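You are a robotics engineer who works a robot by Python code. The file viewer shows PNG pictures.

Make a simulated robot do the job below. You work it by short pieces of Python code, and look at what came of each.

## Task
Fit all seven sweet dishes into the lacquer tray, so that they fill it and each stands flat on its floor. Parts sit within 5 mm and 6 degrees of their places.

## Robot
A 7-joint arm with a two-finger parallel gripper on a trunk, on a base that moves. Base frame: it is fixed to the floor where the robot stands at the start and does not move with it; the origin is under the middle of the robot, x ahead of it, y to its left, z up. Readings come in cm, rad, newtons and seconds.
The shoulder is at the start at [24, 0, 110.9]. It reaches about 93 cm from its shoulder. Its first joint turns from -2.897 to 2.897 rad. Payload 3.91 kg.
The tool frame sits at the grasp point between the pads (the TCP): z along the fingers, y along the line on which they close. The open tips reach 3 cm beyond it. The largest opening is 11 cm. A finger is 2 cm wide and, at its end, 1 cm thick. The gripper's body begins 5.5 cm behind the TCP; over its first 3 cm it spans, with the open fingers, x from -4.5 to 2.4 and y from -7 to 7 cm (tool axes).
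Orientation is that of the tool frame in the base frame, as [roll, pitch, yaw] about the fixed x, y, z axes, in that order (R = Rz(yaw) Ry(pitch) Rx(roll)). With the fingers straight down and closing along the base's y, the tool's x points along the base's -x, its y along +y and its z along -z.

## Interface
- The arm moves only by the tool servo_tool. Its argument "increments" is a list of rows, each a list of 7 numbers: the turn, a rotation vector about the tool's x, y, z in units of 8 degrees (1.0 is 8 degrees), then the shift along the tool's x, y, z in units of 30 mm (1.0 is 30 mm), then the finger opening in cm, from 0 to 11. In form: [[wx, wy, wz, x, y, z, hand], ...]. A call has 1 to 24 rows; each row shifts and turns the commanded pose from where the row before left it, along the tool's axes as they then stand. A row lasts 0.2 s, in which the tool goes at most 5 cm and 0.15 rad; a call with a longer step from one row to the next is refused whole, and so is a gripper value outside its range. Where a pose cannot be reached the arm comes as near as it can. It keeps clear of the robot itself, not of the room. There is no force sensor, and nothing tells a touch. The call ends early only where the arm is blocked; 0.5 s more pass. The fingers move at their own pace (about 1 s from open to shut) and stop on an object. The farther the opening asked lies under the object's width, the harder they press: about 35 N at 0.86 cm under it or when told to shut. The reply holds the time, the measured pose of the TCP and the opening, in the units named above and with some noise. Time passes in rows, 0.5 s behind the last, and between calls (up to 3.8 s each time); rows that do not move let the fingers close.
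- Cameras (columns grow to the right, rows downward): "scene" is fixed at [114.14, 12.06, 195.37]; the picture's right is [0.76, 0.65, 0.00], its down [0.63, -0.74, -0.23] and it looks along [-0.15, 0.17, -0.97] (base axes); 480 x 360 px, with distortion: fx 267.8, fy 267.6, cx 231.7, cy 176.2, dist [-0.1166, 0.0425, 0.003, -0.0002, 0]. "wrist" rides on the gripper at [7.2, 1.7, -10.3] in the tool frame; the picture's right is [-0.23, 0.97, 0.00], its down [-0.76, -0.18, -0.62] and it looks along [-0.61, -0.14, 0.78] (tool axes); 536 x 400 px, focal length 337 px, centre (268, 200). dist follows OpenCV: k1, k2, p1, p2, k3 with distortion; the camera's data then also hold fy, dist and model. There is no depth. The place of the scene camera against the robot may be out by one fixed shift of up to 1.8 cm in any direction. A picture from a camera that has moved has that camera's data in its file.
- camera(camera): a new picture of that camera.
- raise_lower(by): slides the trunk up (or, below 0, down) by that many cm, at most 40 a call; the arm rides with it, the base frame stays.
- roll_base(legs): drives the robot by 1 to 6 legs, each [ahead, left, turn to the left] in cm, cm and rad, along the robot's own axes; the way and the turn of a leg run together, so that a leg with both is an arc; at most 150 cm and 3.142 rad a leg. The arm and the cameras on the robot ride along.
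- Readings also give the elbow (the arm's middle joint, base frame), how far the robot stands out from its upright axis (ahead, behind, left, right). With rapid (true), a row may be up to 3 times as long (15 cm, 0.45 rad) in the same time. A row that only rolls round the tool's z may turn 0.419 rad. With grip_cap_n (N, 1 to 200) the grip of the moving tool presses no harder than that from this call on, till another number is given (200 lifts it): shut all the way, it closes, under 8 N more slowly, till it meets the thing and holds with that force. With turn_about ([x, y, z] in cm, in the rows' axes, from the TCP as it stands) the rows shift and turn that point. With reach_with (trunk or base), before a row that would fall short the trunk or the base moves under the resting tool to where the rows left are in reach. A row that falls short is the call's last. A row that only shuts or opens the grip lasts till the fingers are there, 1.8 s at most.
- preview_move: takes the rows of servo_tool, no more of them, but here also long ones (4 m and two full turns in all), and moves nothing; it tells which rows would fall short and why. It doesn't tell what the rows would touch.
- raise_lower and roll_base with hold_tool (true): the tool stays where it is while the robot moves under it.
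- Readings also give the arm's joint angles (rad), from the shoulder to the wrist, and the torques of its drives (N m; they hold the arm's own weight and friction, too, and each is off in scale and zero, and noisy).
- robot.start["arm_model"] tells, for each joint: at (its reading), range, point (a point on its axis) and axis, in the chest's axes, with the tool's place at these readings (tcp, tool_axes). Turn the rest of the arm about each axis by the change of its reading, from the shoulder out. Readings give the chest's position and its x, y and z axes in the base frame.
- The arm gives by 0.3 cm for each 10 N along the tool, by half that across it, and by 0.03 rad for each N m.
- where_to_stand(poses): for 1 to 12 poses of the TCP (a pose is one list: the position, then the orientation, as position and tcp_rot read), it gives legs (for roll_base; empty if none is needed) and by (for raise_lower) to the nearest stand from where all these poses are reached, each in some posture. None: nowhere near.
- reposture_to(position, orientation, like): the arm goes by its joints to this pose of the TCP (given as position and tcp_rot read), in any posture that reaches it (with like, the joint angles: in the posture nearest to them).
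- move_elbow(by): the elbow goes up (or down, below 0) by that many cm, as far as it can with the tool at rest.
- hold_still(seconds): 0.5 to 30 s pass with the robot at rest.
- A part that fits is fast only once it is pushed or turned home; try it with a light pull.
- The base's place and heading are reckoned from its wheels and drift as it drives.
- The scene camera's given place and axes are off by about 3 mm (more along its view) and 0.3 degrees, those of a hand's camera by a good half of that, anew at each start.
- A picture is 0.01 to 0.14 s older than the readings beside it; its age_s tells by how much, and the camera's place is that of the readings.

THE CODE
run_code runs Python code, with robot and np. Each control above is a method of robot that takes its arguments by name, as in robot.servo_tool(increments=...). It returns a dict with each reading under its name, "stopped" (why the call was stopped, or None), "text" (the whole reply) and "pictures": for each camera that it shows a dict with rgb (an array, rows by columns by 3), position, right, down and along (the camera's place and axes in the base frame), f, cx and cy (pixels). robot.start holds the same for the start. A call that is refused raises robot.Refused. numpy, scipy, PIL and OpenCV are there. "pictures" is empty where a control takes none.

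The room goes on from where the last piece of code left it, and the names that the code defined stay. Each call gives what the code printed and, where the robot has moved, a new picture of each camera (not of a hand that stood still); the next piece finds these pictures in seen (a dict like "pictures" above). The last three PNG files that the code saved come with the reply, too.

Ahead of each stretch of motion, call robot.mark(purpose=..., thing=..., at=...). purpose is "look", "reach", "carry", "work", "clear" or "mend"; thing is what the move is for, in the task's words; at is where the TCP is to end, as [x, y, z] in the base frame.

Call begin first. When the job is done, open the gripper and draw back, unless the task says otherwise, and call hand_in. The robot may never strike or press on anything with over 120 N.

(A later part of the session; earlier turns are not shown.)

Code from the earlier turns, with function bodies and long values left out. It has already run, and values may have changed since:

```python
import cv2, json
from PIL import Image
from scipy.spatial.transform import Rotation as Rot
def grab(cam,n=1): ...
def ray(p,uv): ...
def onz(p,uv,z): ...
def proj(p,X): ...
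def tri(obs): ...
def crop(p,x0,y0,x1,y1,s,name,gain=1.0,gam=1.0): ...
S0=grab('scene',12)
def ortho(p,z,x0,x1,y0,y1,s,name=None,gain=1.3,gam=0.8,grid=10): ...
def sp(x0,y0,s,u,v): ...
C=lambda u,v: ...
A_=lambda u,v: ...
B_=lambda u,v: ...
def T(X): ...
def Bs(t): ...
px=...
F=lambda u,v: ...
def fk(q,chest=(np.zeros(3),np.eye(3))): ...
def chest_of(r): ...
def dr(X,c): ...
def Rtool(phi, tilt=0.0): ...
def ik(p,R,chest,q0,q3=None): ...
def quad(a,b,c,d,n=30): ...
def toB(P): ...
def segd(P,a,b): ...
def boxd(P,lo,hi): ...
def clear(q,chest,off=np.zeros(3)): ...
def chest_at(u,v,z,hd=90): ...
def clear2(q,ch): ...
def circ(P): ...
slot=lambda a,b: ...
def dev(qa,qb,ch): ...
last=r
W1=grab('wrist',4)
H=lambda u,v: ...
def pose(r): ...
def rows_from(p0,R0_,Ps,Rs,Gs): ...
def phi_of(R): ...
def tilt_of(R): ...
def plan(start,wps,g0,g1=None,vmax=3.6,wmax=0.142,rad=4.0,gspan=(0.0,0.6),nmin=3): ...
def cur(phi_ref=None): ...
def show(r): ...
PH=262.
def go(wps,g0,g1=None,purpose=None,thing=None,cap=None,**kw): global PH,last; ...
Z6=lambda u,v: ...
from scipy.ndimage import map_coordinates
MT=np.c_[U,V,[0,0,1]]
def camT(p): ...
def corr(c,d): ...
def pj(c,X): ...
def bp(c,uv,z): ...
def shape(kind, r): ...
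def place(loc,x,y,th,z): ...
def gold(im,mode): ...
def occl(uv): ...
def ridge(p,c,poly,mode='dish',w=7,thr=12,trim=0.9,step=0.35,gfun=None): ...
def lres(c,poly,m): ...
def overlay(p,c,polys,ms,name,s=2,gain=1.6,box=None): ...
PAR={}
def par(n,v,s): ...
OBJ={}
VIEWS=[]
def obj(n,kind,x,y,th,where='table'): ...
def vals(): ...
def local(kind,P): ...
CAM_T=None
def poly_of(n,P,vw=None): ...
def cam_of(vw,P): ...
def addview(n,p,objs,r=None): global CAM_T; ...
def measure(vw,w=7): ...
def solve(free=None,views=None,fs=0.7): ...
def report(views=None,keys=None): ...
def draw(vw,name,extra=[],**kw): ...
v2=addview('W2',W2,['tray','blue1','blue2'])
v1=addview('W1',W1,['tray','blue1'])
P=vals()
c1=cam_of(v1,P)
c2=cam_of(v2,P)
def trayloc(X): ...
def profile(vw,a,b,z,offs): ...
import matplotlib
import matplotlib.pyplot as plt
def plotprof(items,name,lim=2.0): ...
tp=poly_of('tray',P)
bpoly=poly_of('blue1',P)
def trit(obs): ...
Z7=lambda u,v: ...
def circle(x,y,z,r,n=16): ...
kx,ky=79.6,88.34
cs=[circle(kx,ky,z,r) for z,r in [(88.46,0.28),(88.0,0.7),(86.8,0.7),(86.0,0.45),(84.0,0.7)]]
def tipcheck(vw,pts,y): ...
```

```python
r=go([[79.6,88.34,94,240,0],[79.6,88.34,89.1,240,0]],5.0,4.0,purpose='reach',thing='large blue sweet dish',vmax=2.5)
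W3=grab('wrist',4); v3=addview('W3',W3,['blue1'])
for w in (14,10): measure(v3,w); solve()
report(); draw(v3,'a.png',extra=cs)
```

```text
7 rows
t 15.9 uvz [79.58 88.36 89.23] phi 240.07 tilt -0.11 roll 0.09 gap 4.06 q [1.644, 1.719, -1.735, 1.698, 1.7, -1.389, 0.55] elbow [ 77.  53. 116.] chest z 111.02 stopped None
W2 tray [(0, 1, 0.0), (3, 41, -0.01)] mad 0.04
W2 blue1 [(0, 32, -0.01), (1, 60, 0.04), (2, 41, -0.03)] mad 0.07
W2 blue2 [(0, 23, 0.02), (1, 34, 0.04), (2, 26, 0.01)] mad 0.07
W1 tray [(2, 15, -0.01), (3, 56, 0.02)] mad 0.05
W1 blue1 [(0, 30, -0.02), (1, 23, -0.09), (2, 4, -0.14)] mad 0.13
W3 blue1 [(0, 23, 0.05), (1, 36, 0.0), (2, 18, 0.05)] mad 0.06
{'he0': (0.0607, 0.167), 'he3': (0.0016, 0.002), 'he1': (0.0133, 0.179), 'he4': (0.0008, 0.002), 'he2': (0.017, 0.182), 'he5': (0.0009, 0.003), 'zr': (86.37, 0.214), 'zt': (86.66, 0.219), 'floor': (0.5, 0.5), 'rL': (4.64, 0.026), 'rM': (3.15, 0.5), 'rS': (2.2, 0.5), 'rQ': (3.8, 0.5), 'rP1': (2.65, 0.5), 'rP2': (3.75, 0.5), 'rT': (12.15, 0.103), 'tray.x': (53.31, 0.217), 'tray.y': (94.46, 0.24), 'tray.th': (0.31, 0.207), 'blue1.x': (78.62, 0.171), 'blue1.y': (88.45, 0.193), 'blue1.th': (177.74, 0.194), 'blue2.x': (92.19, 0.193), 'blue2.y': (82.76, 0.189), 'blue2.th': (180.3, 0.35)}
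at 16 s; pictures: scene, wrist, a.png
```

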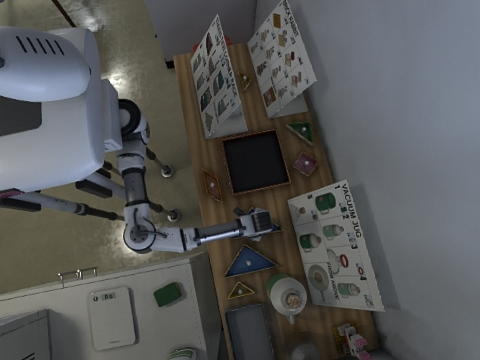

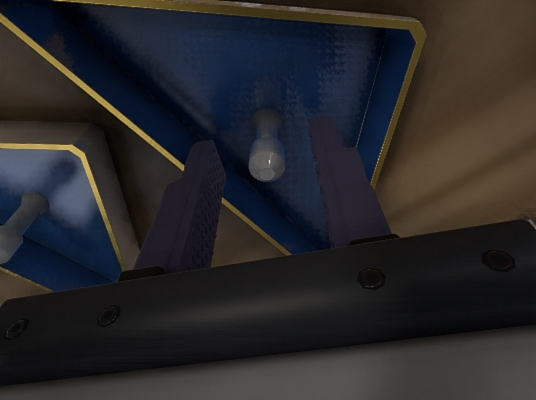

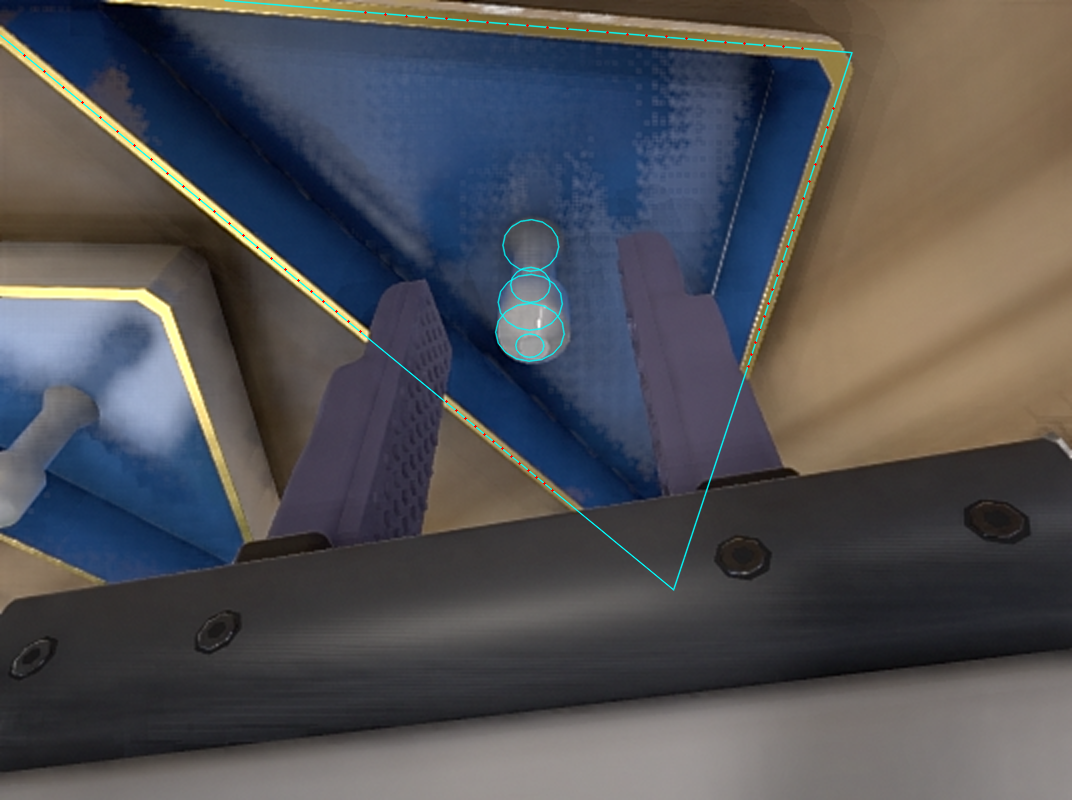

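```python
def grip(g_,cap=None):
    global last
    a={'increments':[[0,0,0,0,0,0,float(g_)]]}
    if cap: a['grip_cap_n']=cap
    last=robot.servo_tool(**a); show(last)
grip(0,cap=30)
W4=grab('wrist',4)
obj('b1g','L',*[vals()['blue1.'+k] for k in ('x','y','th')]); v4=addview('W4',W4,['b1g'])
for w in (14,10): measure(v4,w); solve(free=['b1g.x','b1g.y','b1g.th'],views=[v4])
report([v4],['blue1.x','blue1.y','blue1.th','b1g.x','b1g.y','b1g.th']); draw(v4,'a.png')
print(last['joint torques'])
```

```text
t 17.2 uvz [79.57 88.38 89.23] phi 240.07 tilt -0.23 roll 0.09 gap 1.43 q [1.644, 1.719, -1.733, 1.698, 1.7, -1.388, 0.55] elbow [ 77.  53. 115.] chest z 111.02 stopped None
W4 b1g [(0, 24, -0.03), (1, 32, -0.07), (2, 28, -0.03)] mad 0.07
{'blue1.x': (78.62, 0.171), 'blue1.y': (88.45, 0.193), 'blue1.th': (177.74, 0.194), 'b1g.x': (78.67, 0.009), 'b1g.y': (88.39, 0.011), 'b1g.th': (177.7, 0.106)}
[-0.74, 21.34, 8.29, -1.25, 0.08, 0.02, -0.04]
at 17 s; pictures: scene, wrist, a.png
```

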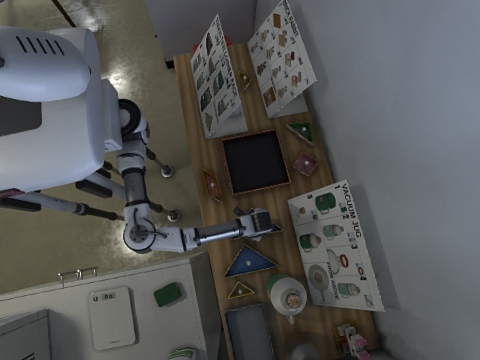

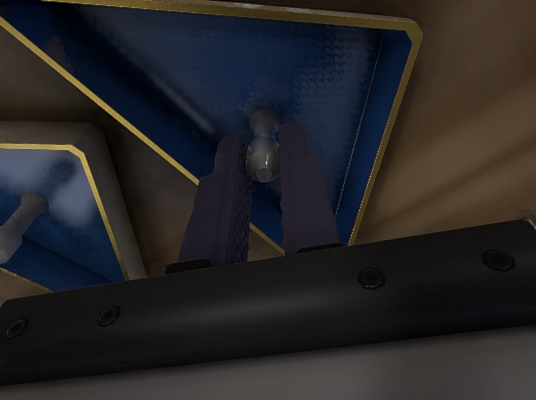

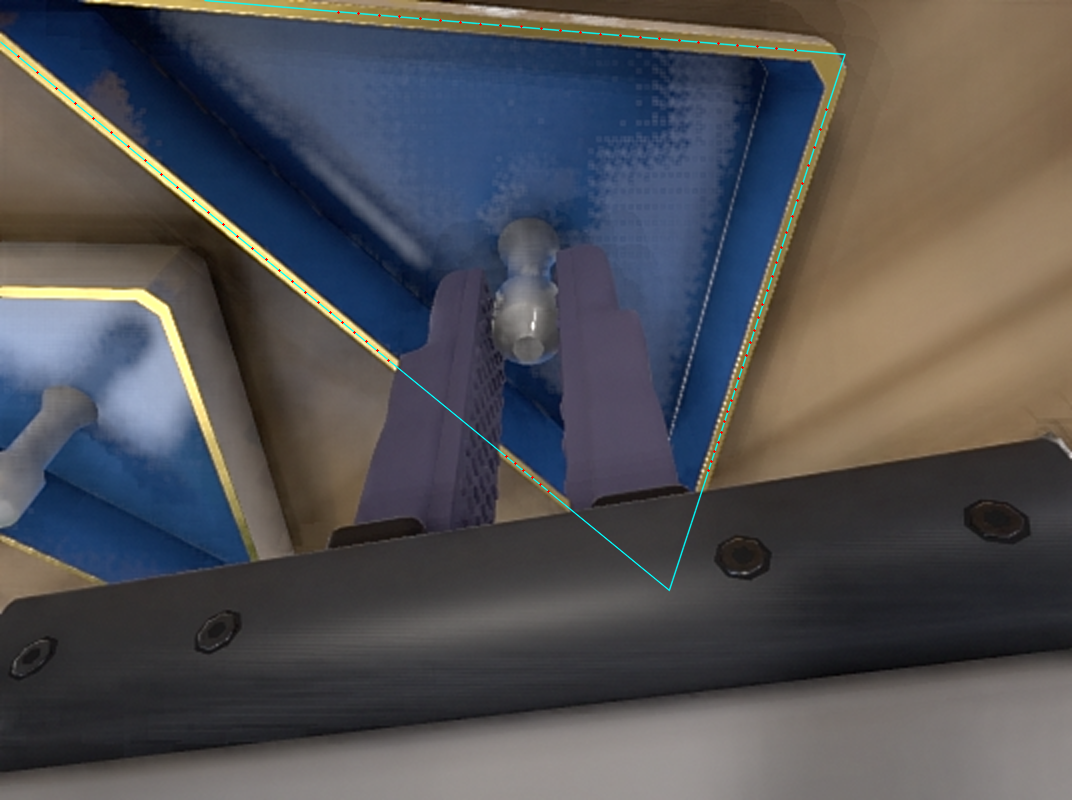

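```python
ZT=83.55; OFF=np.array([0.2,-1.1,0])
sc=lambda uv,z: T(onz(S0,uv,z))+OFF
print('s1',sc([C(213,428),C(318,972),C(615,912)],ZT).round(1).tolist())
print('s2',sc([C(610,305),C(760,828),C(1036,776)],ZT).round(1).tolist())
print('s3',sc([F(865,602),F(938,910)],ZT).round(1).tolist())
for z in (109,110,111): print(z,sc([C(403,95),C(566,725),C(1098,565),F(1040,540),F(1153,932)],z).round(1).tolist())
print('back',sc([F(930,340),F(1000,535),F(1135,1030)],ZT).round(1).tolist())
print('jug base',circ(sc([B_(505,825),B_(545,735),B_(625,705),B_(690,720),B_(515,880)],ZT+1)[:,:2]))
for z in (98,102,106): print(z,circ(sc([B_(542,905),B_(700,738),B_(872,910),B_(590,790),B_(830,800),B_(600,1035)],z)[:,:2]),sc([B_(750,955)],z+8).round(1))
OBS={'s1':quad([-3.8,75.5,ZT],[38.1,75.5,ZT],[38.2,90.8,110.2],[-3.8,90.8,110.2],45),
's2':quad([-8.5,105.2,ZT],[34,105.2,ZT],[34.2,120.3,110.2],[-8.5,120.3,110.2],45),
's3':quad([72.2,104.4,ZT],[114.4,104.4,ZT],[114.4,119.5,110.2],[72.2,119.5,110.2],45),
'wall':quad([0,126.3,ZT],[80,126.3,ZT],[80,126.3,135],[0,126.3,135],60),
'jug':np.array([[104.7+r*np.cos(a),92.7+r*np.sin(a),z] for a in np.linspace(0,6.28,40) for z,r in [(85,5.8),(89,6),(93,6.1),(97,6.2),(101,6.2),(105,5),(109,3),(113,2.5)]])}
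def slots(P=None,Lh=None):
    P=P or vals(); Lh=Lh or P['rT']-0.5; q=Lh/2
    def inc(*v):
        v=np.array(v,float); l=np.array([np.linalg.norm(v[(i+1)%3]-v[(i+2)%3]) for i in range(3)]); return l@v/l.sum()
    d={'top':(inc((0,4),(2,2),(4,4)),270),'left':(inc((0,0),(2,2),(0,4)),0),'med':(inc((2,0),(4,0),(4,2)),315),'inner':(inc((1,1),(3,1),(2,2)),90),'edge':(inc((4,2),(4,4),(3,3)),180),'sq':(np.array([3,2.]),45),'par':(np.array([1.5,0.5]),0)}
    return {k:(*place(((c-2)*q)[None],P['tray.x'],P['tray.y'],P['tray.th'],0)[0,:2],a+P['tray.th']) for k,(c,a) in d.items()}
print({k:np.round(v,2).tolist() for k,v in slots().items()})
def tohand(n,src,vw,tilt=0):
    P=vals(); o=OBJ[src]; tp_,tR=vw['tool']; tR=tR@Rot.from_rotvec([0,-np.radians(tilt),0]).as_matrix()
    z=P['zr']; d=tR.T@(np.array([P[src+'.x'],P[src+'.y'],z])-tp_)*[1,-1,-1]
    ax=tR.T@np.array([np.cos(np.radians(P[src+'.th'])),np.sin(np.radians(P[src+'.th'])),0])*[1,-1,-1]
    obj(n,o['kind'],d[0],d[1],np.degrees(np.arctan2(ax[1],ax[0])),'hand'); OBJ[n]['tilt']=tilt; par(n+'.z',-d[2],0.05)
    print(n,d.round(2),round(PAR[n+'.th'][0],2))
def tcp_for(n,slot,phiref):
    P=vals(); phi=slot[2]-P[n+'.th']; phi+=360*np.round((phiref-phi)/360); a=np.radians(phi)
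    return np.array([slot[0]-np.cos(a)*P[n+'.x']+np.sin(a)*P[n+'.y'],slot[1]-np.sin(a)*P[n+'.x']-np.cos(a)*P[n+'.y'],P['zr']+P['floor']+P[n+'.z'],phi])
par('floor',0.6,0.2)
tohand('h1','b1g',v4); t=tcp_for('h1',slots()['top'],330); print(t)
def check(wps,phi0=None,q3=None,**kw):
    X,_=plan(cur(PH),wps,0,**kw); q=np.array(last['joint angles']); ch=chest_of(last); worst={}
    for x in X:
        q,e=ik(Bs(x[:3]),Rtool(x[3],x[4]),ch,q,q3)
        if e>0.1: print('short',x.round(1),round(e,2))
        for k,v in clear2(q,ch).items():
            if k not in worst or v[1]<worst[k][1]: worst[k]=(*v,x.round(0).tolist())
    print(len(X),'rows; end q',q.round(2),'elbow',T(fk(q,ch)[2][3]).round(0),worst)
wp=[[79.57,88.38,95.5,240,0],[t[0],t[1],95.5,t[3],0],[t[0],t[1],93.3,t[3],0]]
check(wp,rad=2)
```

```text
s1 [[-4.1, 75.5, 83.6], [38.0, 75.6, 83.6], [37.8, 95.0, 83.6]]
s2 [[-8.7, 105.1, 83.6], [33.9, 105.6, 83.6], [33.7, 124.6, 83.6]]
s3 [[72.4, 104.9, 83.6], [114.4, 104.6, 83.6]]
109 [[-5.1, 90.6, 109.0], [37.5, 91.0, 109.0], [33.5, 121.0, 109.0], [72.1, 120.1, 109.0], [114.7, 120.3, 109.0]]
110 [[-4.1, 90.5, 110.0], [38.0, 90.9, 110.0], [34.1, 120.5, 110.0], [72.3, 119.7, 110.0], [114.3, 119.8, 110.0]]
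111 [[-3.1, 90.3, 111.0], [38.5, 90.7, 111.0], [34.6, 120.0, 111.0], [72.4, 119.2, 111.0], [114.0, 119.3, 111.0]]
back [[35.2, 125.2, 83.6], [67.0, 126.8, 83.6], [135.2, 126.7, 83.6]]
jug base (array([105.3,  93. ]), np.float64(5.5))
98 (array([106. ,  93.6]), np.float64(6.3)) [[106.   93.4 106. ]]
102 (array([105.1,  93. ]), np.float64(6.1)) [[105.   92.8 110. ]]
106 (array([104.1,  92.3]), np.float64(5.8)) [[104.   92.1 114. ]]
{'top': [53.27, 101.29, 270.31], 'left': [46.48, 94.43, 0.31], 'med': [61.59, 86.27, 315.31], 'inner': [53.33, 91.05, 90.31], 'edge': [62.52, 100.34, 180.31], 'sq': [59.14, 94.49, 45.31], 'par': [50.44, 85.71, 0.31]}
h1 [ 0.41 -0.68 -2.82] -62.38
[ 53.21974723 102.0864032   89.79517228 332.68424346]
16 rows; end q [ 1.11  1.71 -1.62  1.75  1.7  -1.5  -0.46] elbow [[ 72.  71. 116.]] {}
at 17 s; pictures: none, as the robot has not moved
```

```python
r=go(wp,0,purpose='carry',thing='large blue sweet dish',rad=2.5)
W5=grab('wrist',4); v4['objs']=['b1g']; v5=addview('W5',W5,['tray','h1'])
for w in (16,10,10): measure(v5,w); solve(fs=2 if w>12 else 0.7)
report([v5]); draw(v5,'a.png')
```

```text
16 rows
t 20.8 uvz [ 53.41 102.02  93.24] phi 332.49 tilt 0.06 roll 0.03 gap 1.43 q [1.107, 1.707, -1.611, 1.747, 1.698, -1.51, -0.457] elbow [ 72.  71. 115.] chest z 110.93 stopped None
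W5 tray [(1, 26, 0.0)] mad 0.07
W5 h1 [(0, 24, -0.03), (1, 32, 0.01), (2, 28, 0.01)] mad 0.06
{'he0': (0.0669, 0.163), 'he3': (0.0016, 0.002), 'he1': (-0.0111, 0.116), 'he4': (0.0012, 0.002), 'he2': (-0.021, 0.094), 'he5': (0.0008, 0.002), 'zr': (86.38, 0.083), 'zt': (86.69, 0.116), 'floor': (0.6, 0.2), 'rL': (4.64, 0.024), 'rM': (3.15, 0.5), 'rS': (2.2, 0.5), 'rQ': (3.8, 0.5), 'rP1': (2.65, 0.5), 'rP2': (3.75, 0.5), 'rT': (12.17, 0.097), 'tray.x': (53.25, 0.161), 'tray.y': (94.44, 0.226), 'tray.th': (0.33, 0.198), 'blue1.x': (78.58, 0.137), 'blue1.y': (88.43, 0.167), 'blue1.th': (177.76, 0.189), 'blue2.x': (92.15, 0.158), 'blue2.y': (82.74, 0.17), 'blue2.th': (180.31, 0.346), 'b1g.x': (78.63, 0.14), 'b1g.y': (88.37, 0.17), 'b1g.th': (177.73, 0.217), 'h1.x': (0.44, 0.142), 'h1.y': (-0.71, 0.167), 'h1.th': (-62.34, 0.325), 'h1.z': (2.82, 0.049), 'h1.a': (0.04, 1.369), 'h1.b': (-0.22, 0.408)}
at 21 s; pictures: scene, wrist, a.png
```

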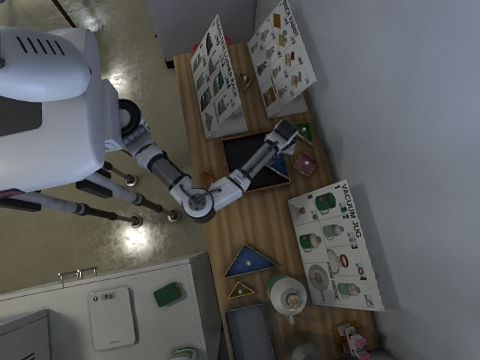

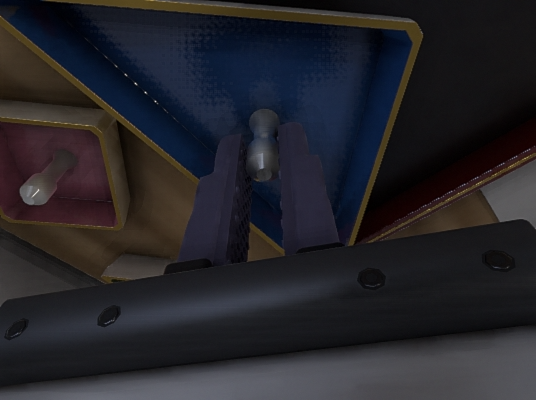

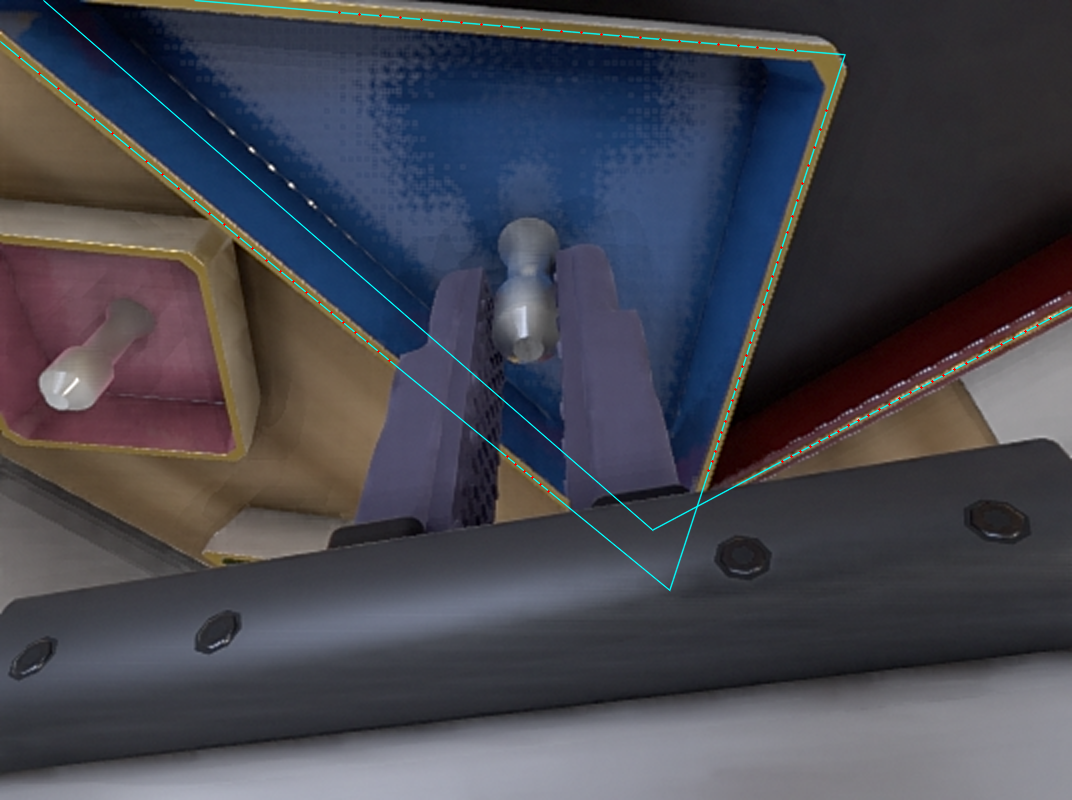

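```python
t=tcp_for('h1',slots()['top'],330); print(t.round(2), v5['tool'][0].round(2))
r=go([[t[0],t[1]-0.17,t[2]+2.6,t[3],0],[t[0],t[1]-0.17,t[2]+0.4,t[3],0]],0,purpose='carry',thing='large blue sweet dish',vmax=1.0)
W6=grab('wrist',4); v6=addview('W6',W6,['tray','h1'])
for w in (9,8): measure(v6,w); solve()
report([v6]); draw(v6,'a.png'); print(last['joint torques'])
```

```text
[ 53.15 102.12  89.81 332.66] [ 53.2  101.95  93.24]
6 rows
t 22.3 uvz [ 52.94 102.09  90.29] phi 332.89 tilt 0.11 roll 0.09 gap 1.43 q [1.1, 1.676, -1.656, 1.754, 1.66, -1.471, -0.454] elbow [ 72.  72. 114.] chest z 110.62 stopped None
W6 tray [(0, 33, -0.09), (1, 3, -1.48)] mad 0.17
W6 h1 [(0, 24, 0.01), (1, 32, 1.95), (2, 28, -0.01)] mad 0.1
{'he0': (-0.0776, 0.128), 'he3': (0.002, 0.002), 'he1': (-0.1075, 0.101), 'he4': (0.0015, 0.002), 'he2': (-0.0547, 0.095), 'he5': (0.0008, 0.002), 'zr': (86.38, 0.081), 'zt': (86.69, 0.112), 'floor': (0.6, 0.2), 'rL': (4.63, 0.022), 'rM': (3.15, 0.5), 'rS': (2.2, 0.5), 'rQ': (3.8, 0.5), 'rP1': (2.65, 0.5), 'rP2': (3.75, 0.5), 'rT': (12.07, 0.078), 'tray.x': (53.41, 0.108), 'tray.y': (94.15, 0.101), 'tray.th': (0.42, 0.192), 'blue1.x': (78.61, 0.153), 'blue1.y': (88.25, 0.085), 'blue1.th': (177.78, 0.187), 'blue2.x': (92.16, 0.171), 'blue2.y': (82.58, 0.11), 'blue2.th': (180.34, 0.344), 'b1g.x': (78.66, 0.156), 'b1g.y': (88.19, 0.092), 'b1g.th': (177.74, 0.217), 'h1.x': (0.58, 0.093), 'h1.y': (-0.6, 0.155), 'h1.th': (-62.34, 0.303), 'h1.z': (2.82, 0.049), 'h1.a': (0.12, 1.334), 'h1.b': (-0.26, 0.359)}
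[-0.76, 22.26, 9.34, -0.35, 0.04, 0.09, 0.02]
at 22 s; pictures: scene, wrist, a.png
```

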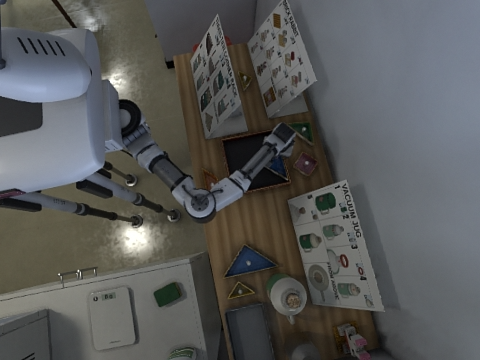

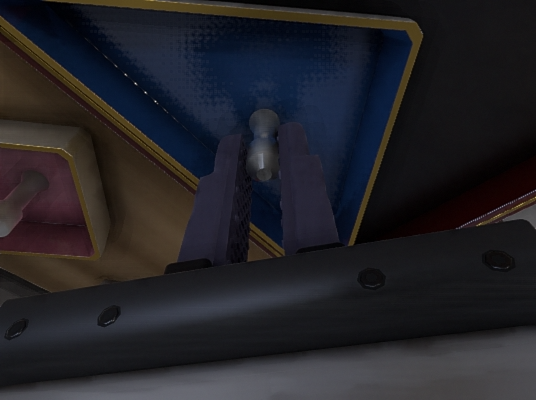

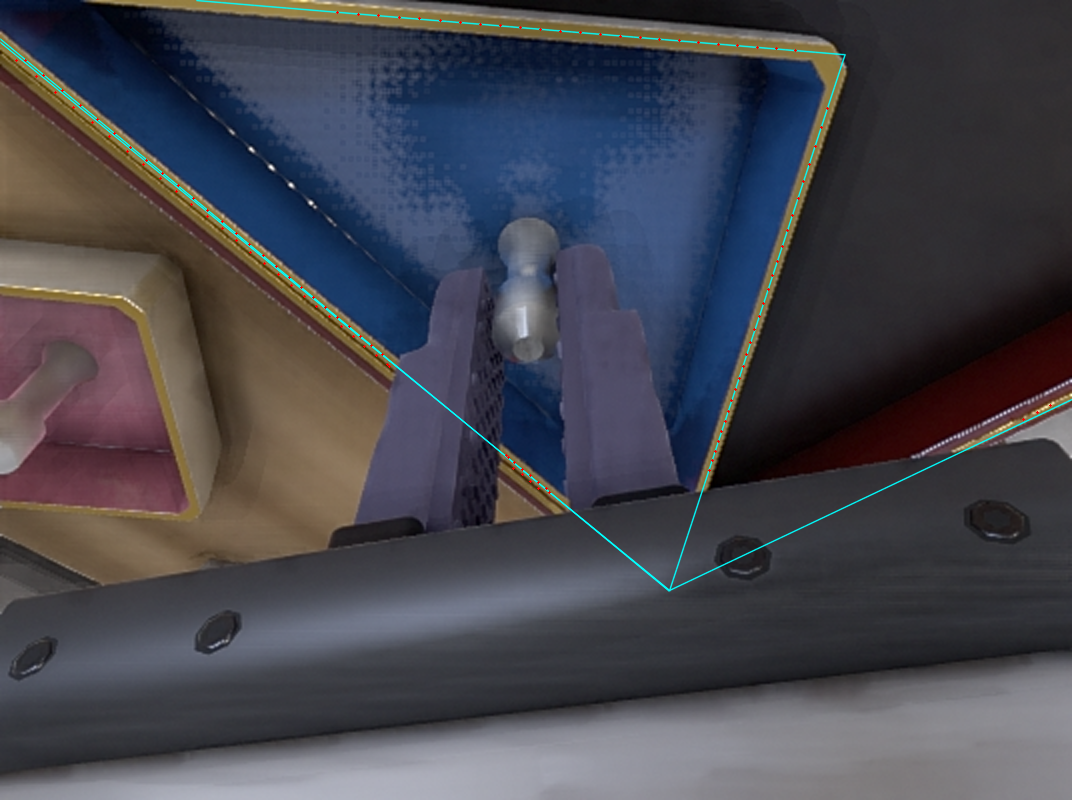

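```python
print('tool from cam',v6['tool'][0].round(2),phi_of(MT@v6['tool'][1]).round(2),'reading',cur(PH).round(2))
print('seen',camT(seen['wrist'])[0].round(2),v6['c'][0].round(2), W6['r'].keys())
for v in VIEWS: print(v['n'],v['tool'][0].round(2),phi_of(MT@v['tool'][1]).round(2),tilt_of(MT@v['tool'][1]).round(2))
print(CAM_T[0].round(2))
m=v6['m']; m['tray']=m['tray'][m['tray'][:,0]!=0]; m['h1']=m['h1'][m['h1'][:,0]!=1]
solve(); report([v6]); P=vals()
tp=poly_of('tray',P); hp=poly_of('h1',P,v6)
plotprof([(v6,tp,0,0.3,0.4,'tray far'),(v6,tp,0,0.42,0.52,'tray far2'),(v6,tp,0,0.68,0.76,'tray far3'),(v5,poly_of('h1',P,v5),1,0.5,0.6,'dish W5')],'a.png',1.6)
crop(W6,0,0,220,200,5,'b.png',2,0.8)
```

```text
tool from cam [ 52.9  102.02  90.06] 332.86 reading [5.2940e+01 1.0209e+02 9.0290e+01 3.3289e+02 1.1000e-01]
seen [ 58.65  97.23 100.52] [ 58.65  97.23 100.52] dict_keys(['stopped', 'text', 'taken'])
W2 [77.05 87.51 99.9 ] 244.94 0.06
W1 [61.22 85.92 99.95] 261.74 0.11
W3 [79.47 88.39 89.19] 240.06 -0.22
W4 [79.46 88.39 89.2 ] 240.08 -0.25
W5 [ 53.2  101.95  93.24] 332.31 0.05
W6 [ 52.9  102.02  90.06] 332.86 -0.01
[  7.3    1.63 -10.47]
W6 tray [(1, 3, -1.93)] mad 1.93
W6 h1 [(0, 24, 0.0), (2, 28, -0.01)] mad 0.05
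{'he0': (0.0706, 0.163), 'he3': (0.0016, 0.002), 'he1': (0.0004, 0.114), 'he4': (0.0011, 0.002), 'he2': (-0.014, 0.092), 'he5': (0.0008, 0.002), 'zr': (86.38, 0.082), 'zt': (86.68, 0.114), 'floor': (0.6, 0.2), 'rL': (4.64, 0.024), 'rM': (3.15, 0.5), 'rS': (2.2, 0.5), 'rQ': (3.8, 0.5), 'rP1': (2.65, 0.5), 'rP2': (3.75, 0.5), 'rT': (12.17, 0.095), 'tray.x': (53.26, 0.161), 'tray.y': (94.46, 0.223), 'tray.th': (0.33, 0.198), 'blue1.x': (78.59, 0.136), 'blue1.y': (88.44, 0.166), 'blue1.th': (177.75, 0.188), 'blue2.x': (92.16, 0.157), 'blue2.y': (82.75, 0.169), 'blue2.th': (180.3, 0.346), 'b1g.x': (78.64, 0.139), 'b1g.y': (88.38, 0.169), 'b1g.th': (177.73, 0.217), 'h1.x': (0.42, 0.14), 'h1.y': (-0.71, 0.167), 'h1.th': (-62.35, 0.303), 'h1.z': (2.83, 0.049), 'h1.a': (0.03, 1.337), 'h1.b': (-0.24, 0.364)}
at 22 s; pictures: a.png, b.png
```

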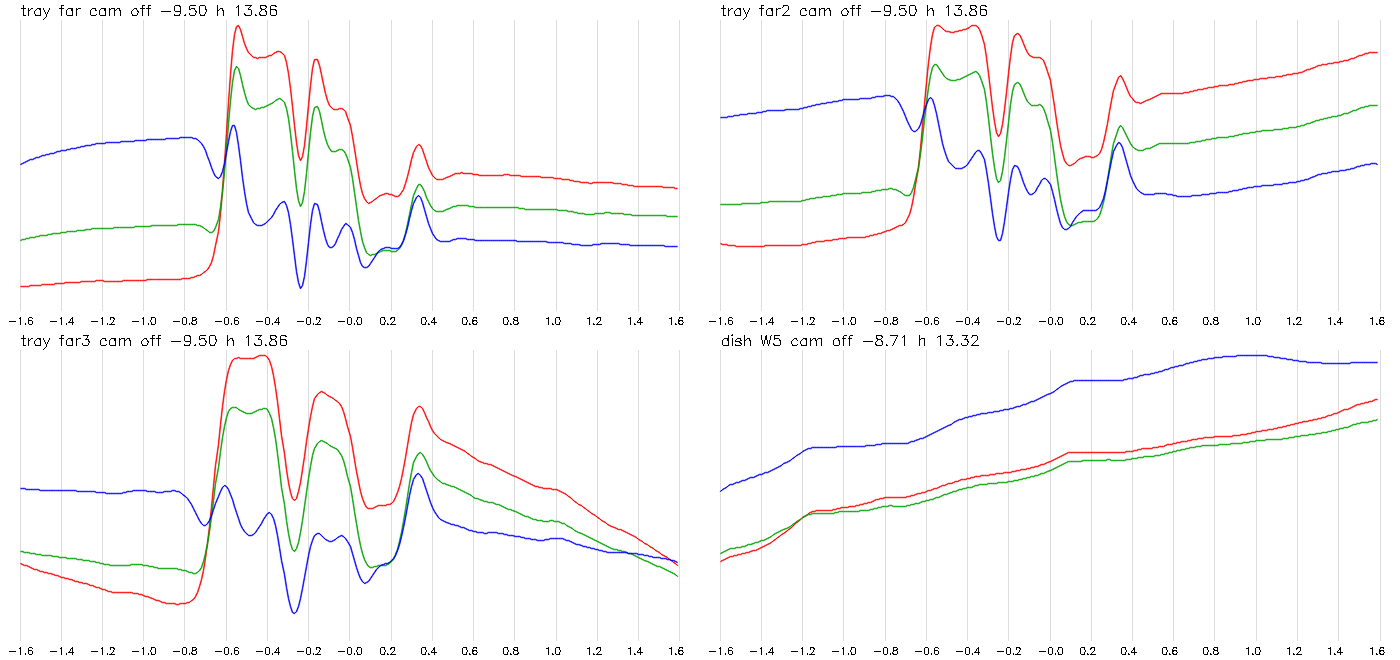

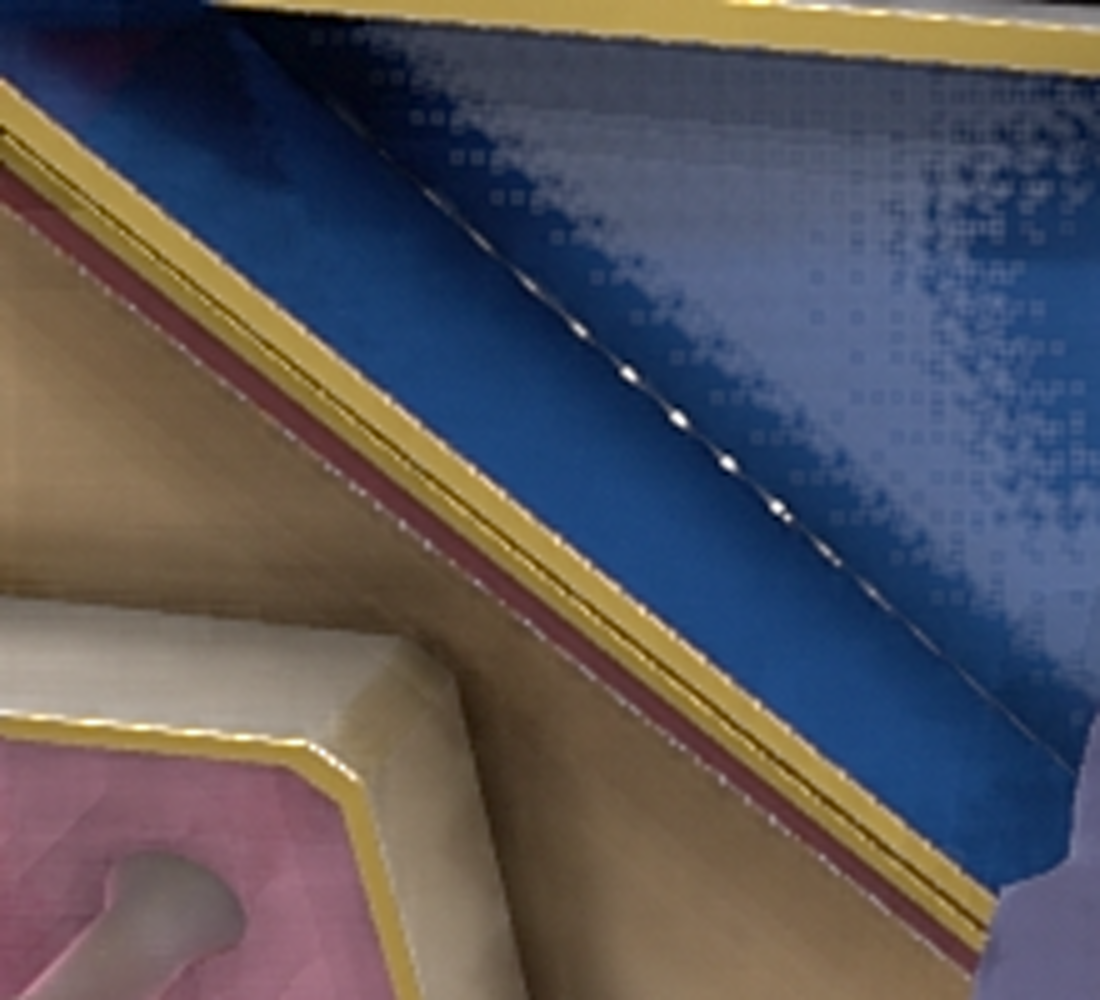

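```python
from scipy.ndimage import gaussian_filter1d
CH={'L':(1,0.3,-0.5),'M':(1,0.2,-0.3),'Q':(0,1,-0.7),'P':(-0.2,1,-0.4),'S':(0.6,0.6,-0.3),'T':(-0.25,1,-0.6)}
def fingermask(p):
    im=cv2.GaussianBlur(p['rgb'],(0,0),1.0); R_,G_,B_c=im[...,0],im[...,1],im[...,2]
    m=(B_c>1.18*G_)&(R_>0.95*G_)&(R_<1.3*G_)&(B_c>1.08*R_)&(B_c>18)
    m=cv2.morphologyEx(m.astype(np.uint8),cv2.MORPH_OPEN,np.ones((7,7),np.uint8))
    return cv2.dilate(m,np.ones((9,9),np.uint8))>0
def edges(p,c,poly,kind,w=5,trim=1.0,step=0.3,skip=()):
    g_=p['rgb']@np.array(CH[kind]); out=[]; ts=np.arange(-w-5,w+5.01,0.25)
    if 'fm' not in p: p['fm']=fingermask(p)
    for i in range(len(poly)):
        if i in skip: continue
        a,b=poly[i],poly[(i+1)%len(poly)]; Ln=np.linalg.norm(b-a); e=(b-a)/Ln; no=np.array([e[1],-e[0],0])
        if (a-poly.mean(0))@no<0: no=-no
        X=a+np.arange(trim,Ln-trim,step)[:,None]*e; X=X[((X-c[0])@c[1])[:,2]>3]
        if not len(X): continue
        uv=pj(c,X); d=pj(c,X+0.01*e)-uv; d/=np.linalg.norm(d,axis=1)[:,None]; n=np.c_[-d[:,1],d[:,0]]
        o=pj(c,X+0.01*no)-uv; sc_=(o*n).sum(1); n*=np.sign(sc_)[:,None]; sc_=np.abs(sc_)*100
        for q_,nn,dd,s_ in zip(uv,n,d,sc_):
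            if q_[0]<3 or q_[0]>532 or q_[1]<3 or occl(q_[None])[0] or p['fm'][int(q_[1]),int(q_[0])]: continue
            pr=np.mean([map_coordinates(g_,[q_[1]+ts*nn[1]+o*dd[1],q_[0]+ts*nn[0]+o*dd[0]],order=1,mode='nearest') for o in (-2,-1,0,1,2)],0)
            gr=gaussian_filter1d(pr,3,order=1)*4
            if kind=='T':
                h=int(round(max(0.11*s_,1.2)*4)); sco=np.minimum(np.roll(gr,h),-np.roll(gr,-h))+0.25*(np.roll(gr,h)-np.roll(gr,-h))
            else: sco=gr
            win=np.abs(ts)<=w; k=np.argmax(np.where(win,sco*np.exp(-0.5*(ts/(1.2*w))**2),-1e9))
            while 0<k<len(ts)-1 and sco[k+1]>sco[k]: k+=1
            while 0<k<len(ts)-1 and sco[k-1]>sco[k]: k-=1
            if abs(ts[k])>w or sco[k]<3.5: continue
            den=sco[k-1]-2*sco[k]+sco[k+1]; t=ts[k]+(0.125*(sco[k-1]-sco[k+1])/den if den<0 else 0)
            out.append([i,*(q_+nn*t),s_,sco[k]])
    return np.array(out).reshape(-1,5)
def measure(vw,w=5,only=None):
    P=vals(); c=cam_of(vw,P)
    for o in only or vw['objs']:
        vw['m'][o]=edges(vw['p'],c,poly_of(o,P,vw),OBJ[o]['kind'],w=w,skip=vw.get('skip',{}).get(o,()))
for k in ('rL','rM','rS','rQ','rP1','rP2'): PAR[k][0]-=0.19; PAR[k][1]-=0.19
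for v in VIEWS:
    for i in range(3): PAR[v['n']+'.%d'%i][2]=0.07
Pk=sc(px['pink'],86.35); obj('pink','Q',*Pk.mean(0)[:2],43)
v5['objs']=['tray','h1','pink']; v6['objs']=['tray','h1','pink']; v5['skip']={'tray':(0,)}
v4['objs']=['b1g']
for w in (8,5,4):
    for v in VIEWS:
        measure(v,w,[o for o in v['objs'] if o=='pink']or None) if w==8 else None
        measure(v,min(w,4),[o for o in v['objs'] if o!='pink'])
        if 'pink' in v['objs']: measure(v,w,['pink'])
    solve(fs=1.5 if w==8 else 0.6)
report(); draw(v6,'a.png'); draw(v5,'b.png')
print({k:round(vals()[k],3) for k in PAR if k[:2] in('W5','W6')})
```

```text
W2 tray [(0, 1, 0.12), (3, 48, -0.0)] mad 0.04
W2 blue1 [(0, 41, -0.03), (1, 65, -0.02), (2, 44, -0.08)] mad 0.06
W2 blue2 [(0, 26, 0.03), (1, 42, 0.05), (2, 29, 0.04)] mad 0.06
W1 tray [(2, 18, 0.0), (3, 65, 0.0)] mad 0.04
W1 blue1 [(0, 34, -0.04), (1, 27, -0.09), (2, 1, -0.0)] mad 0.09
W3 blue1 [(0, 36, 0.01), (1, 41, 0.02), (2, 17, 0.0)] mad 0.05
W4 b1g [(0, 36, -0.02), (1, 36, 0.02), (2, 31, -0.01)] mad 0.06
W5 tray [(1, 30, 0.03)] mad 0.06
W5 h1 [(0, 36, -0.01), (1, 38, -0.04), (2, 31, -0.0)] mad 0.06
W5 pink [(0, 18, 0.01), (1, 18, -0.03), (2, 14, 0.07)] mad 0.07
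W6 tray [(0, 28, 0.01), (1, 5, -1.11)] mad 0.09
W6 h1 [(0, 36, 0.0), (1, 38, 0.03), (2, 31, -0.0)] mad 0.06
W6 pink [(0, 14, 0.0), (1, 18, 0.01), (2, 7, -0.16)] mad 0.08
{'he0': (0.0364, 0.111), 'he3': (-0.0005, 0.002), 'he1': (-0.1072, 0.105), 'he4': (0.0007, 0.002), 'he2': (0.075, 0.093), 'he5': (0.0015, 0.002), 'zr': (86.38, 0.086), 'zt': (86.68, 0.127), 'floor': (0.6, 0.2), 'rL': (4.42, 0.026), 'rM': (2.96, 0.5), 'rS': (2.01, 0.5), 'rQ': (3.7, 0.033), 'rP1': (2.46, 0.5), 'rP2': (3.56, 0.5), 'rT': (12.13, 0.071), 'tray.x': (53.36, 0.106), 'tray.y': (94.4, 0.09), 'tray.th': (0.26, 0.185), 'blue1.x': (78.59, 0.143), 'blue1.y': (88.36, 0.093), 'blue1.th': (177.75, 0.183), 'blue2.x': (92.05, 0.19), 'blue2.y': (82.72, 0.115), 'blue2.th': (180.23, 0.3), 'b1g.x': (78.62, 0.151), 'b1g.y': (88.28, 0.11), 'b1g.th': (177.69, 0.202), 'h1.x': (0.52, 0.101), 'h1.y': (-0.71, 0.134), 'h1.th': (-62.45, 0.29), 'h1.z': (2.82, 0.049), 'h1.a': (0.28, 1.326), 'h1.b': (-0.24, 0.323), 'pink.x': (58.74, 0.105), 'pink.y': (115.15, 0.194), 'pink.th': (42.91, 0.402)}
{'W5.0': -0.01, 'W5.3': 0.0, 'W5.1': -0.019, 'W5.4': -0.0, 'W5.2': 0.041, 'W5.5': -0.0, 'W6.0': 0.008, 'W6.3': -0.0, 'W6.1': 0.03, 'W6.4': 0.0, 'W6.2': -0.05, 'W6.5': 0.001}
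at 22 s; pictures: a.png, b.png
```

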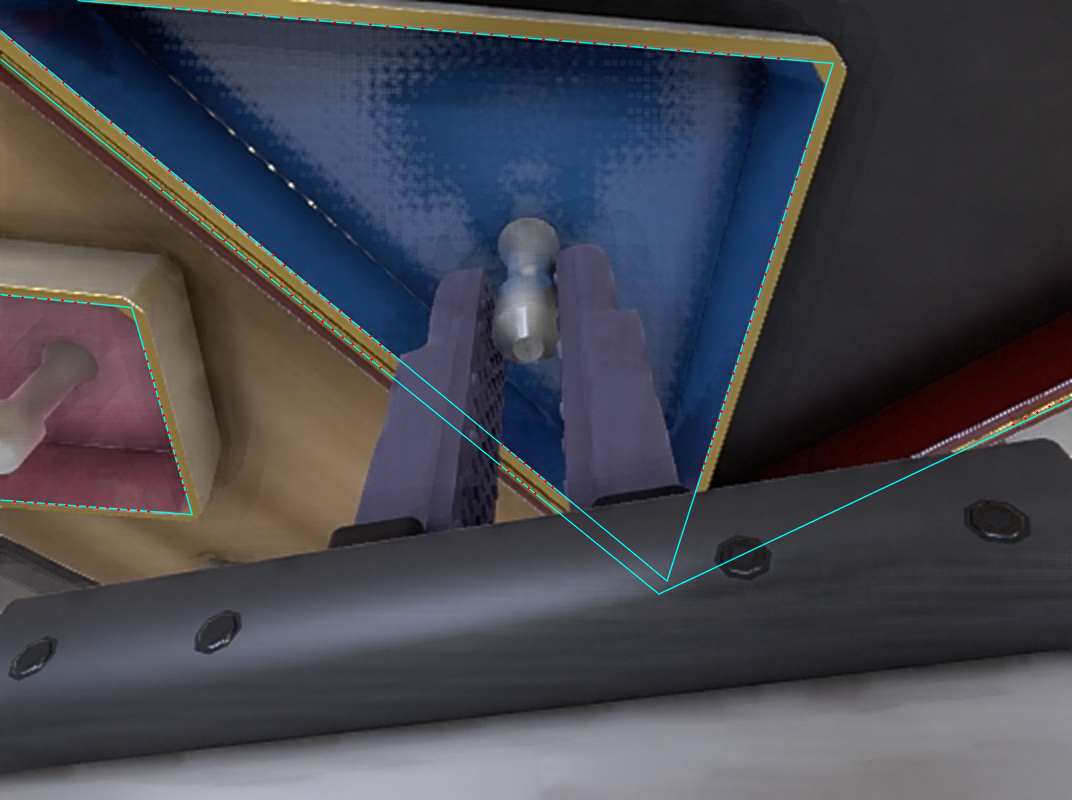

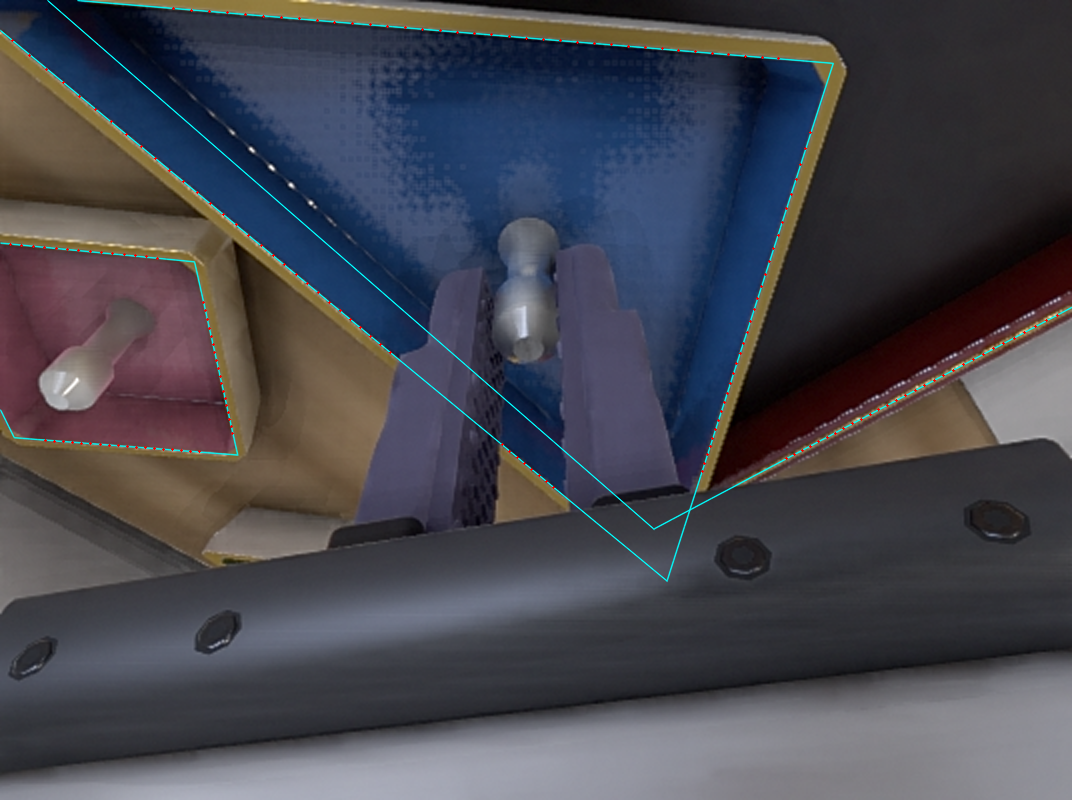

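```python
def held(n,vw):
    P=vals(); X=poly_of(n,P,vw); loc=local(OBJ[n]['kind'],P)
    A=np.c_[np.ones(len(loc)),loc]; co=np.linalg.lstsq(A,X,rcond=None)[0]
    return co[0],np.degrees(np.arctan2(co[1,1]-co[2,0],co[1,0]+co[2,1])),X[:,2]
def tool_fit(vw):
    P=vals(); d=np.array([P[vw['n']+'.%d'%i] for i in range(6)]); c0=vw['c']; c1_=corr(c0,d); Rd=c1_[1]@c0[1].T
    return Rd@(vw['tool'][0]-c0[0])+c1_[0], Rd@vw['tool'][1]
def need(n,vw,slot):
    P=vals(); c,th,zs=held(n,vw); tp_,tR=tool_fit(vw)
    dth=(slot[2]-th+180)%360-180
    if OBJ[n]['kind']=='Q': dth=(dth+45)%90-45
    if OBJ[n]['kind']=='P': dth=(dth+90)%180-90
    a=np.radians(dth); o=(c-tp_)[:2]; o2=np.array([np.cos(a)*o[0]-np.sin(a)*o[1],np.sin(a)*o[0]+np.cos(a)*o[1]])
    d=np.array(slot[:2])-o2-tp_[:2]
    out=np.array([*d,P['zr']+P['floor']-c[2],dth]); print('need du,dv,dz,dphi',out.round(2),'rim z',zs.round(2),'tool',tp_.round(2)); return out
def rel(steps,g_,purpose=None,thing=None,cap=None):
    """steps: list of cumulative (du,dv,dz,dphi) from the present commanded pose"""
    global last,PH
    st=cur(PH); X=[st+np.r_[s_,0] for s_ in steps]
    if purpose: robot.mark(purpose=purpose,thing=thing,at=[float(x) for x in Bs(X[-1][:3])])
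    G=g_ if hasattr(g_,'__len__') else [g_]*len(X)
    rows=rows_from(Bs(st[:3]),Rtool(st[3],st[4]),[Bs(x[:3]) for x in X],[Rtool(x[3],x[4]) for x in X],G)
    a={'increments':rows}
    if cap: a['grip_cap_n']=cap
    last=robot.servo_tool(**a); PH=X[-1][3]; show(last); print('torques',last['joint torques'])
d=need('h1',v6,slots()['top'])
```

```text
need du,dv,dz,dphi [ 0.3   0.06 -0.32 -0.12] rim z [87.28 87.37 87.25] tool [ 52.9  102.    90.12]
at 22 s; pictures: none, as the robot has not moved
```

```python
rel([(0.2,0.04,-0.1,-0.1),(0.27,0.06,-0.35,-0.12)],0,'carry','large blue sweet dish')
W7=grab('wrist',4); v7=addview('W7',W7,['tray','h1','pink'])
for w in (5,4): measure(v7,w); solve(fs=0.6)
report([v7],['zr','zt','rT','tray.x','tray.y','tray.th','rL']); d=need('h1',v7,slots()['top']); draw(v7,'a.png')
```

```text
t 22.8 uvz [ 53.2  102.05  90.04] phi 332.89 tilt -0.06 roll 0.15 gap 1.43 q [1.105, 1.67, -1.658, 1.754, 1.656, -1.468, -0.459] elbow [ 72.  71. 114.] chest z 110.63 stopped None
torques [-1.1, 20.44, 7.42, -0.99, -0.15, -0.19, 0.01]
W7 tray [(0, 37, -0.05), (1, 1, -0.27)] mad 0.07
W7 h1 [(0, 36, -0.02), (1, 38, -0.04), (2, 31, 0.05)] mad 0.06
W7 pink [(0, 14, 0.04), (1, 18, 0.01), (2, 7, -0.19)] mad 0.11
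{'zr': (86.38, 0.085), 'zt': (86.67, 0.125), 'rT': (12.12, 0.07), 'tray.x': (53.37, 0.102), 'tray.y': (94.37, 0.082), 'tray.th': (0.25, 0.181), 'rL': (4.42, 0.026)}
need du,dv,dz,dphi [ 0.14  0.08 -0.08 -0.01] rim z [87.04 87.12 87.03] tool [ 53.05 101.96  89.88]
at 23 s; pictures: scene, wrist, a.png
```

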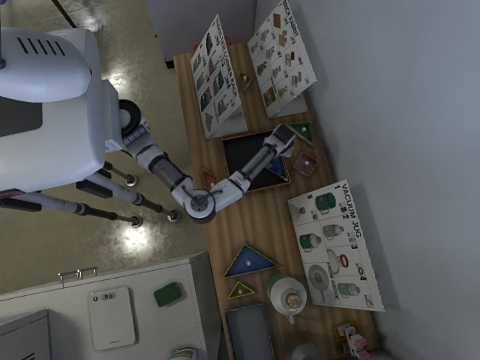

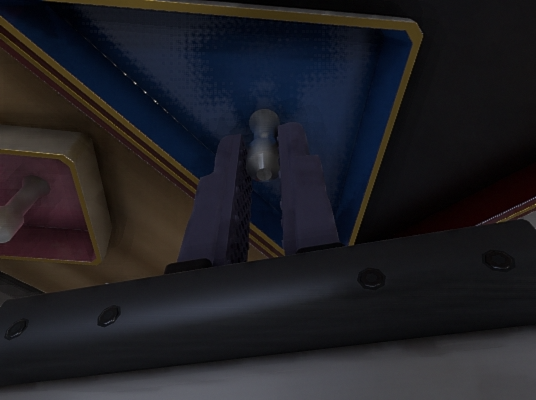

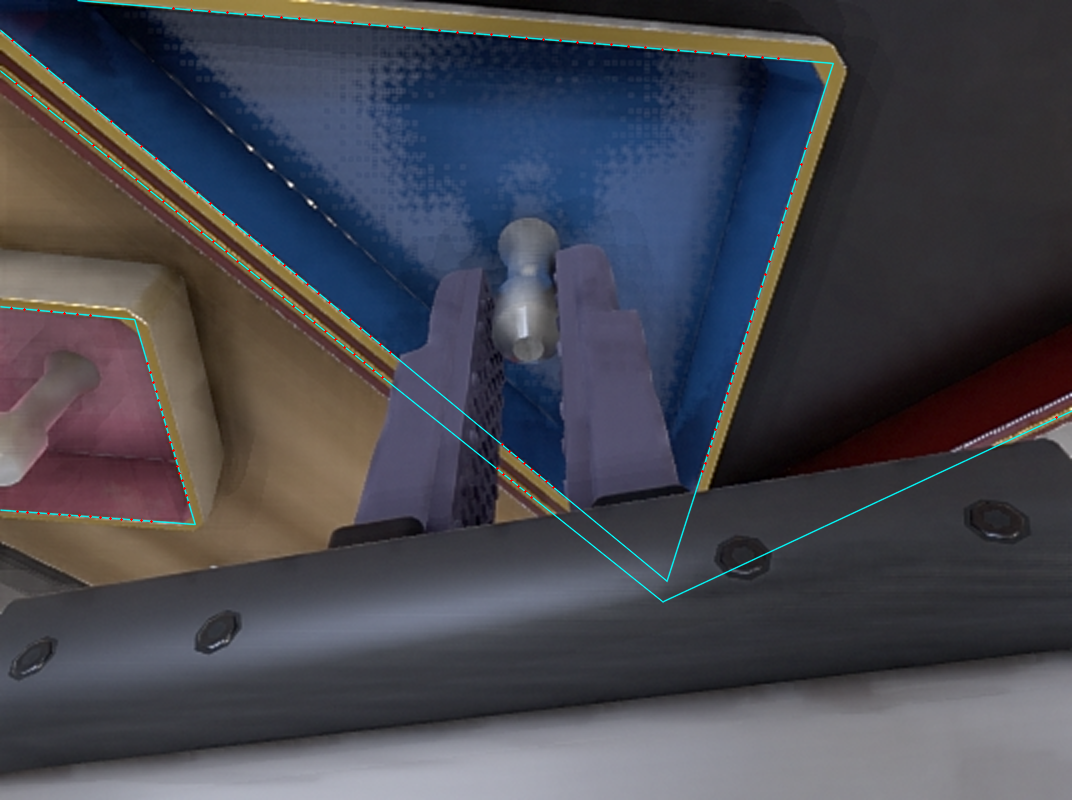

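```python
rel([(0.12,0.09,-0.04,0),(0.12,0.09,-0.04,0)],0,'carry','large blue sweet dish')
robot.mark(purpose='clear',thing='large blue sweet dish',at=[float(x) for x in last['position']]); grip(3.8)
W8=grab('wrist',4); obj('B1','L',*slots()['top'],'tray'); v8=addview('W8',W8,['tray','B1','pink'])
for w in (6,4): measure(v8,w); solve(fs=0.6)
report([v8],['zr','zt','floor','rT','tray.x','tray.y','tray.th','B1.x','B1.y','B1.th']); print(np.round(slots()['top'],2)); draw(v8,'a.png')
def knob(n):
    P=vals(); k=OBJ[n]['kind']; off={'L':0.93,'M':0.66,'S':0.46}.get(k,0); a=np.radians(P[n+'.th'])
    return np.array([P[n+'.x']-off*np.cos(a),P[n+'.y']-off*np.sin(a)])
k=knob('blue2'); c=cur(PH)
wp=[[c[0],c[1],95.5,c[3],0],[k[0]-1,k[1]-0.5,96,222,0],[k[0],k[1],92.5,220,0],[k[0],k[1],89.2,220,0]]; print(k); check(wp,rad=3)
```

```text
t 23.6 uvz [ 53.34 102.14  90.01] phi 332.89 tilt 0.00 roll 0.15 gap 1.43 q [1.101, 1.67, -1.658, 1.745, 1.655, -1.47, -0.466] elbow [ 72.  71. 114.] chest z 110.63 stopped None
torques [-0.6, 19.56, 7.5, -0.73, -0.02, 0.09, 0.04]
t 24.6 uvz [ 53.3  102.13  89.83] phi 332.89 tilt 0.00 roll 0.15 gap 3.85 q [1.101, 1.667, -1.662, 1.747, 1.651, -1.466, -0.464] elbow [ 72.  71. 114.] chest z 110.62 stopped None
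W8 tray [(0, 38, -0.01)] mad 0.07
W8 B1 [(0, 38, -0.0), (1, 39, 0.02), (2, 18, 0.01)] mad 0.06
W8 pink [(0, 15, 0.04), (1, 18, -0.06), (2, 7, -0.03)] mad 0.07
{'zr': (86.39, 0.084), 'zt': (86.67, 0.124), 'floor': (0.69, 0.055), 'rT': (12.12, 0.07), 'tray.x': (53.36, 0.1), 'tray.y': (94.37, 0.08), 'tray.th': (0.26, 0.178), 'B1.x': (53.41, 0.078), 'B1.y': (101.24, 0.132), 'B1.th': (270.57, 0.194)}
[ 53.33 101.18 270.26]
[92.96424869 82.70405688]
19 rows; end q [ 1.71  1.69 -1.74  1.38  1.72 -1.43  0.52] elbow [[ 77.  50. 114.]] {'jug': ('body', 4.7, [93.0, 83.0, 90.0, 220.0, 0.0])}
at 25 s; pictures: scene, wrist, a.png
```

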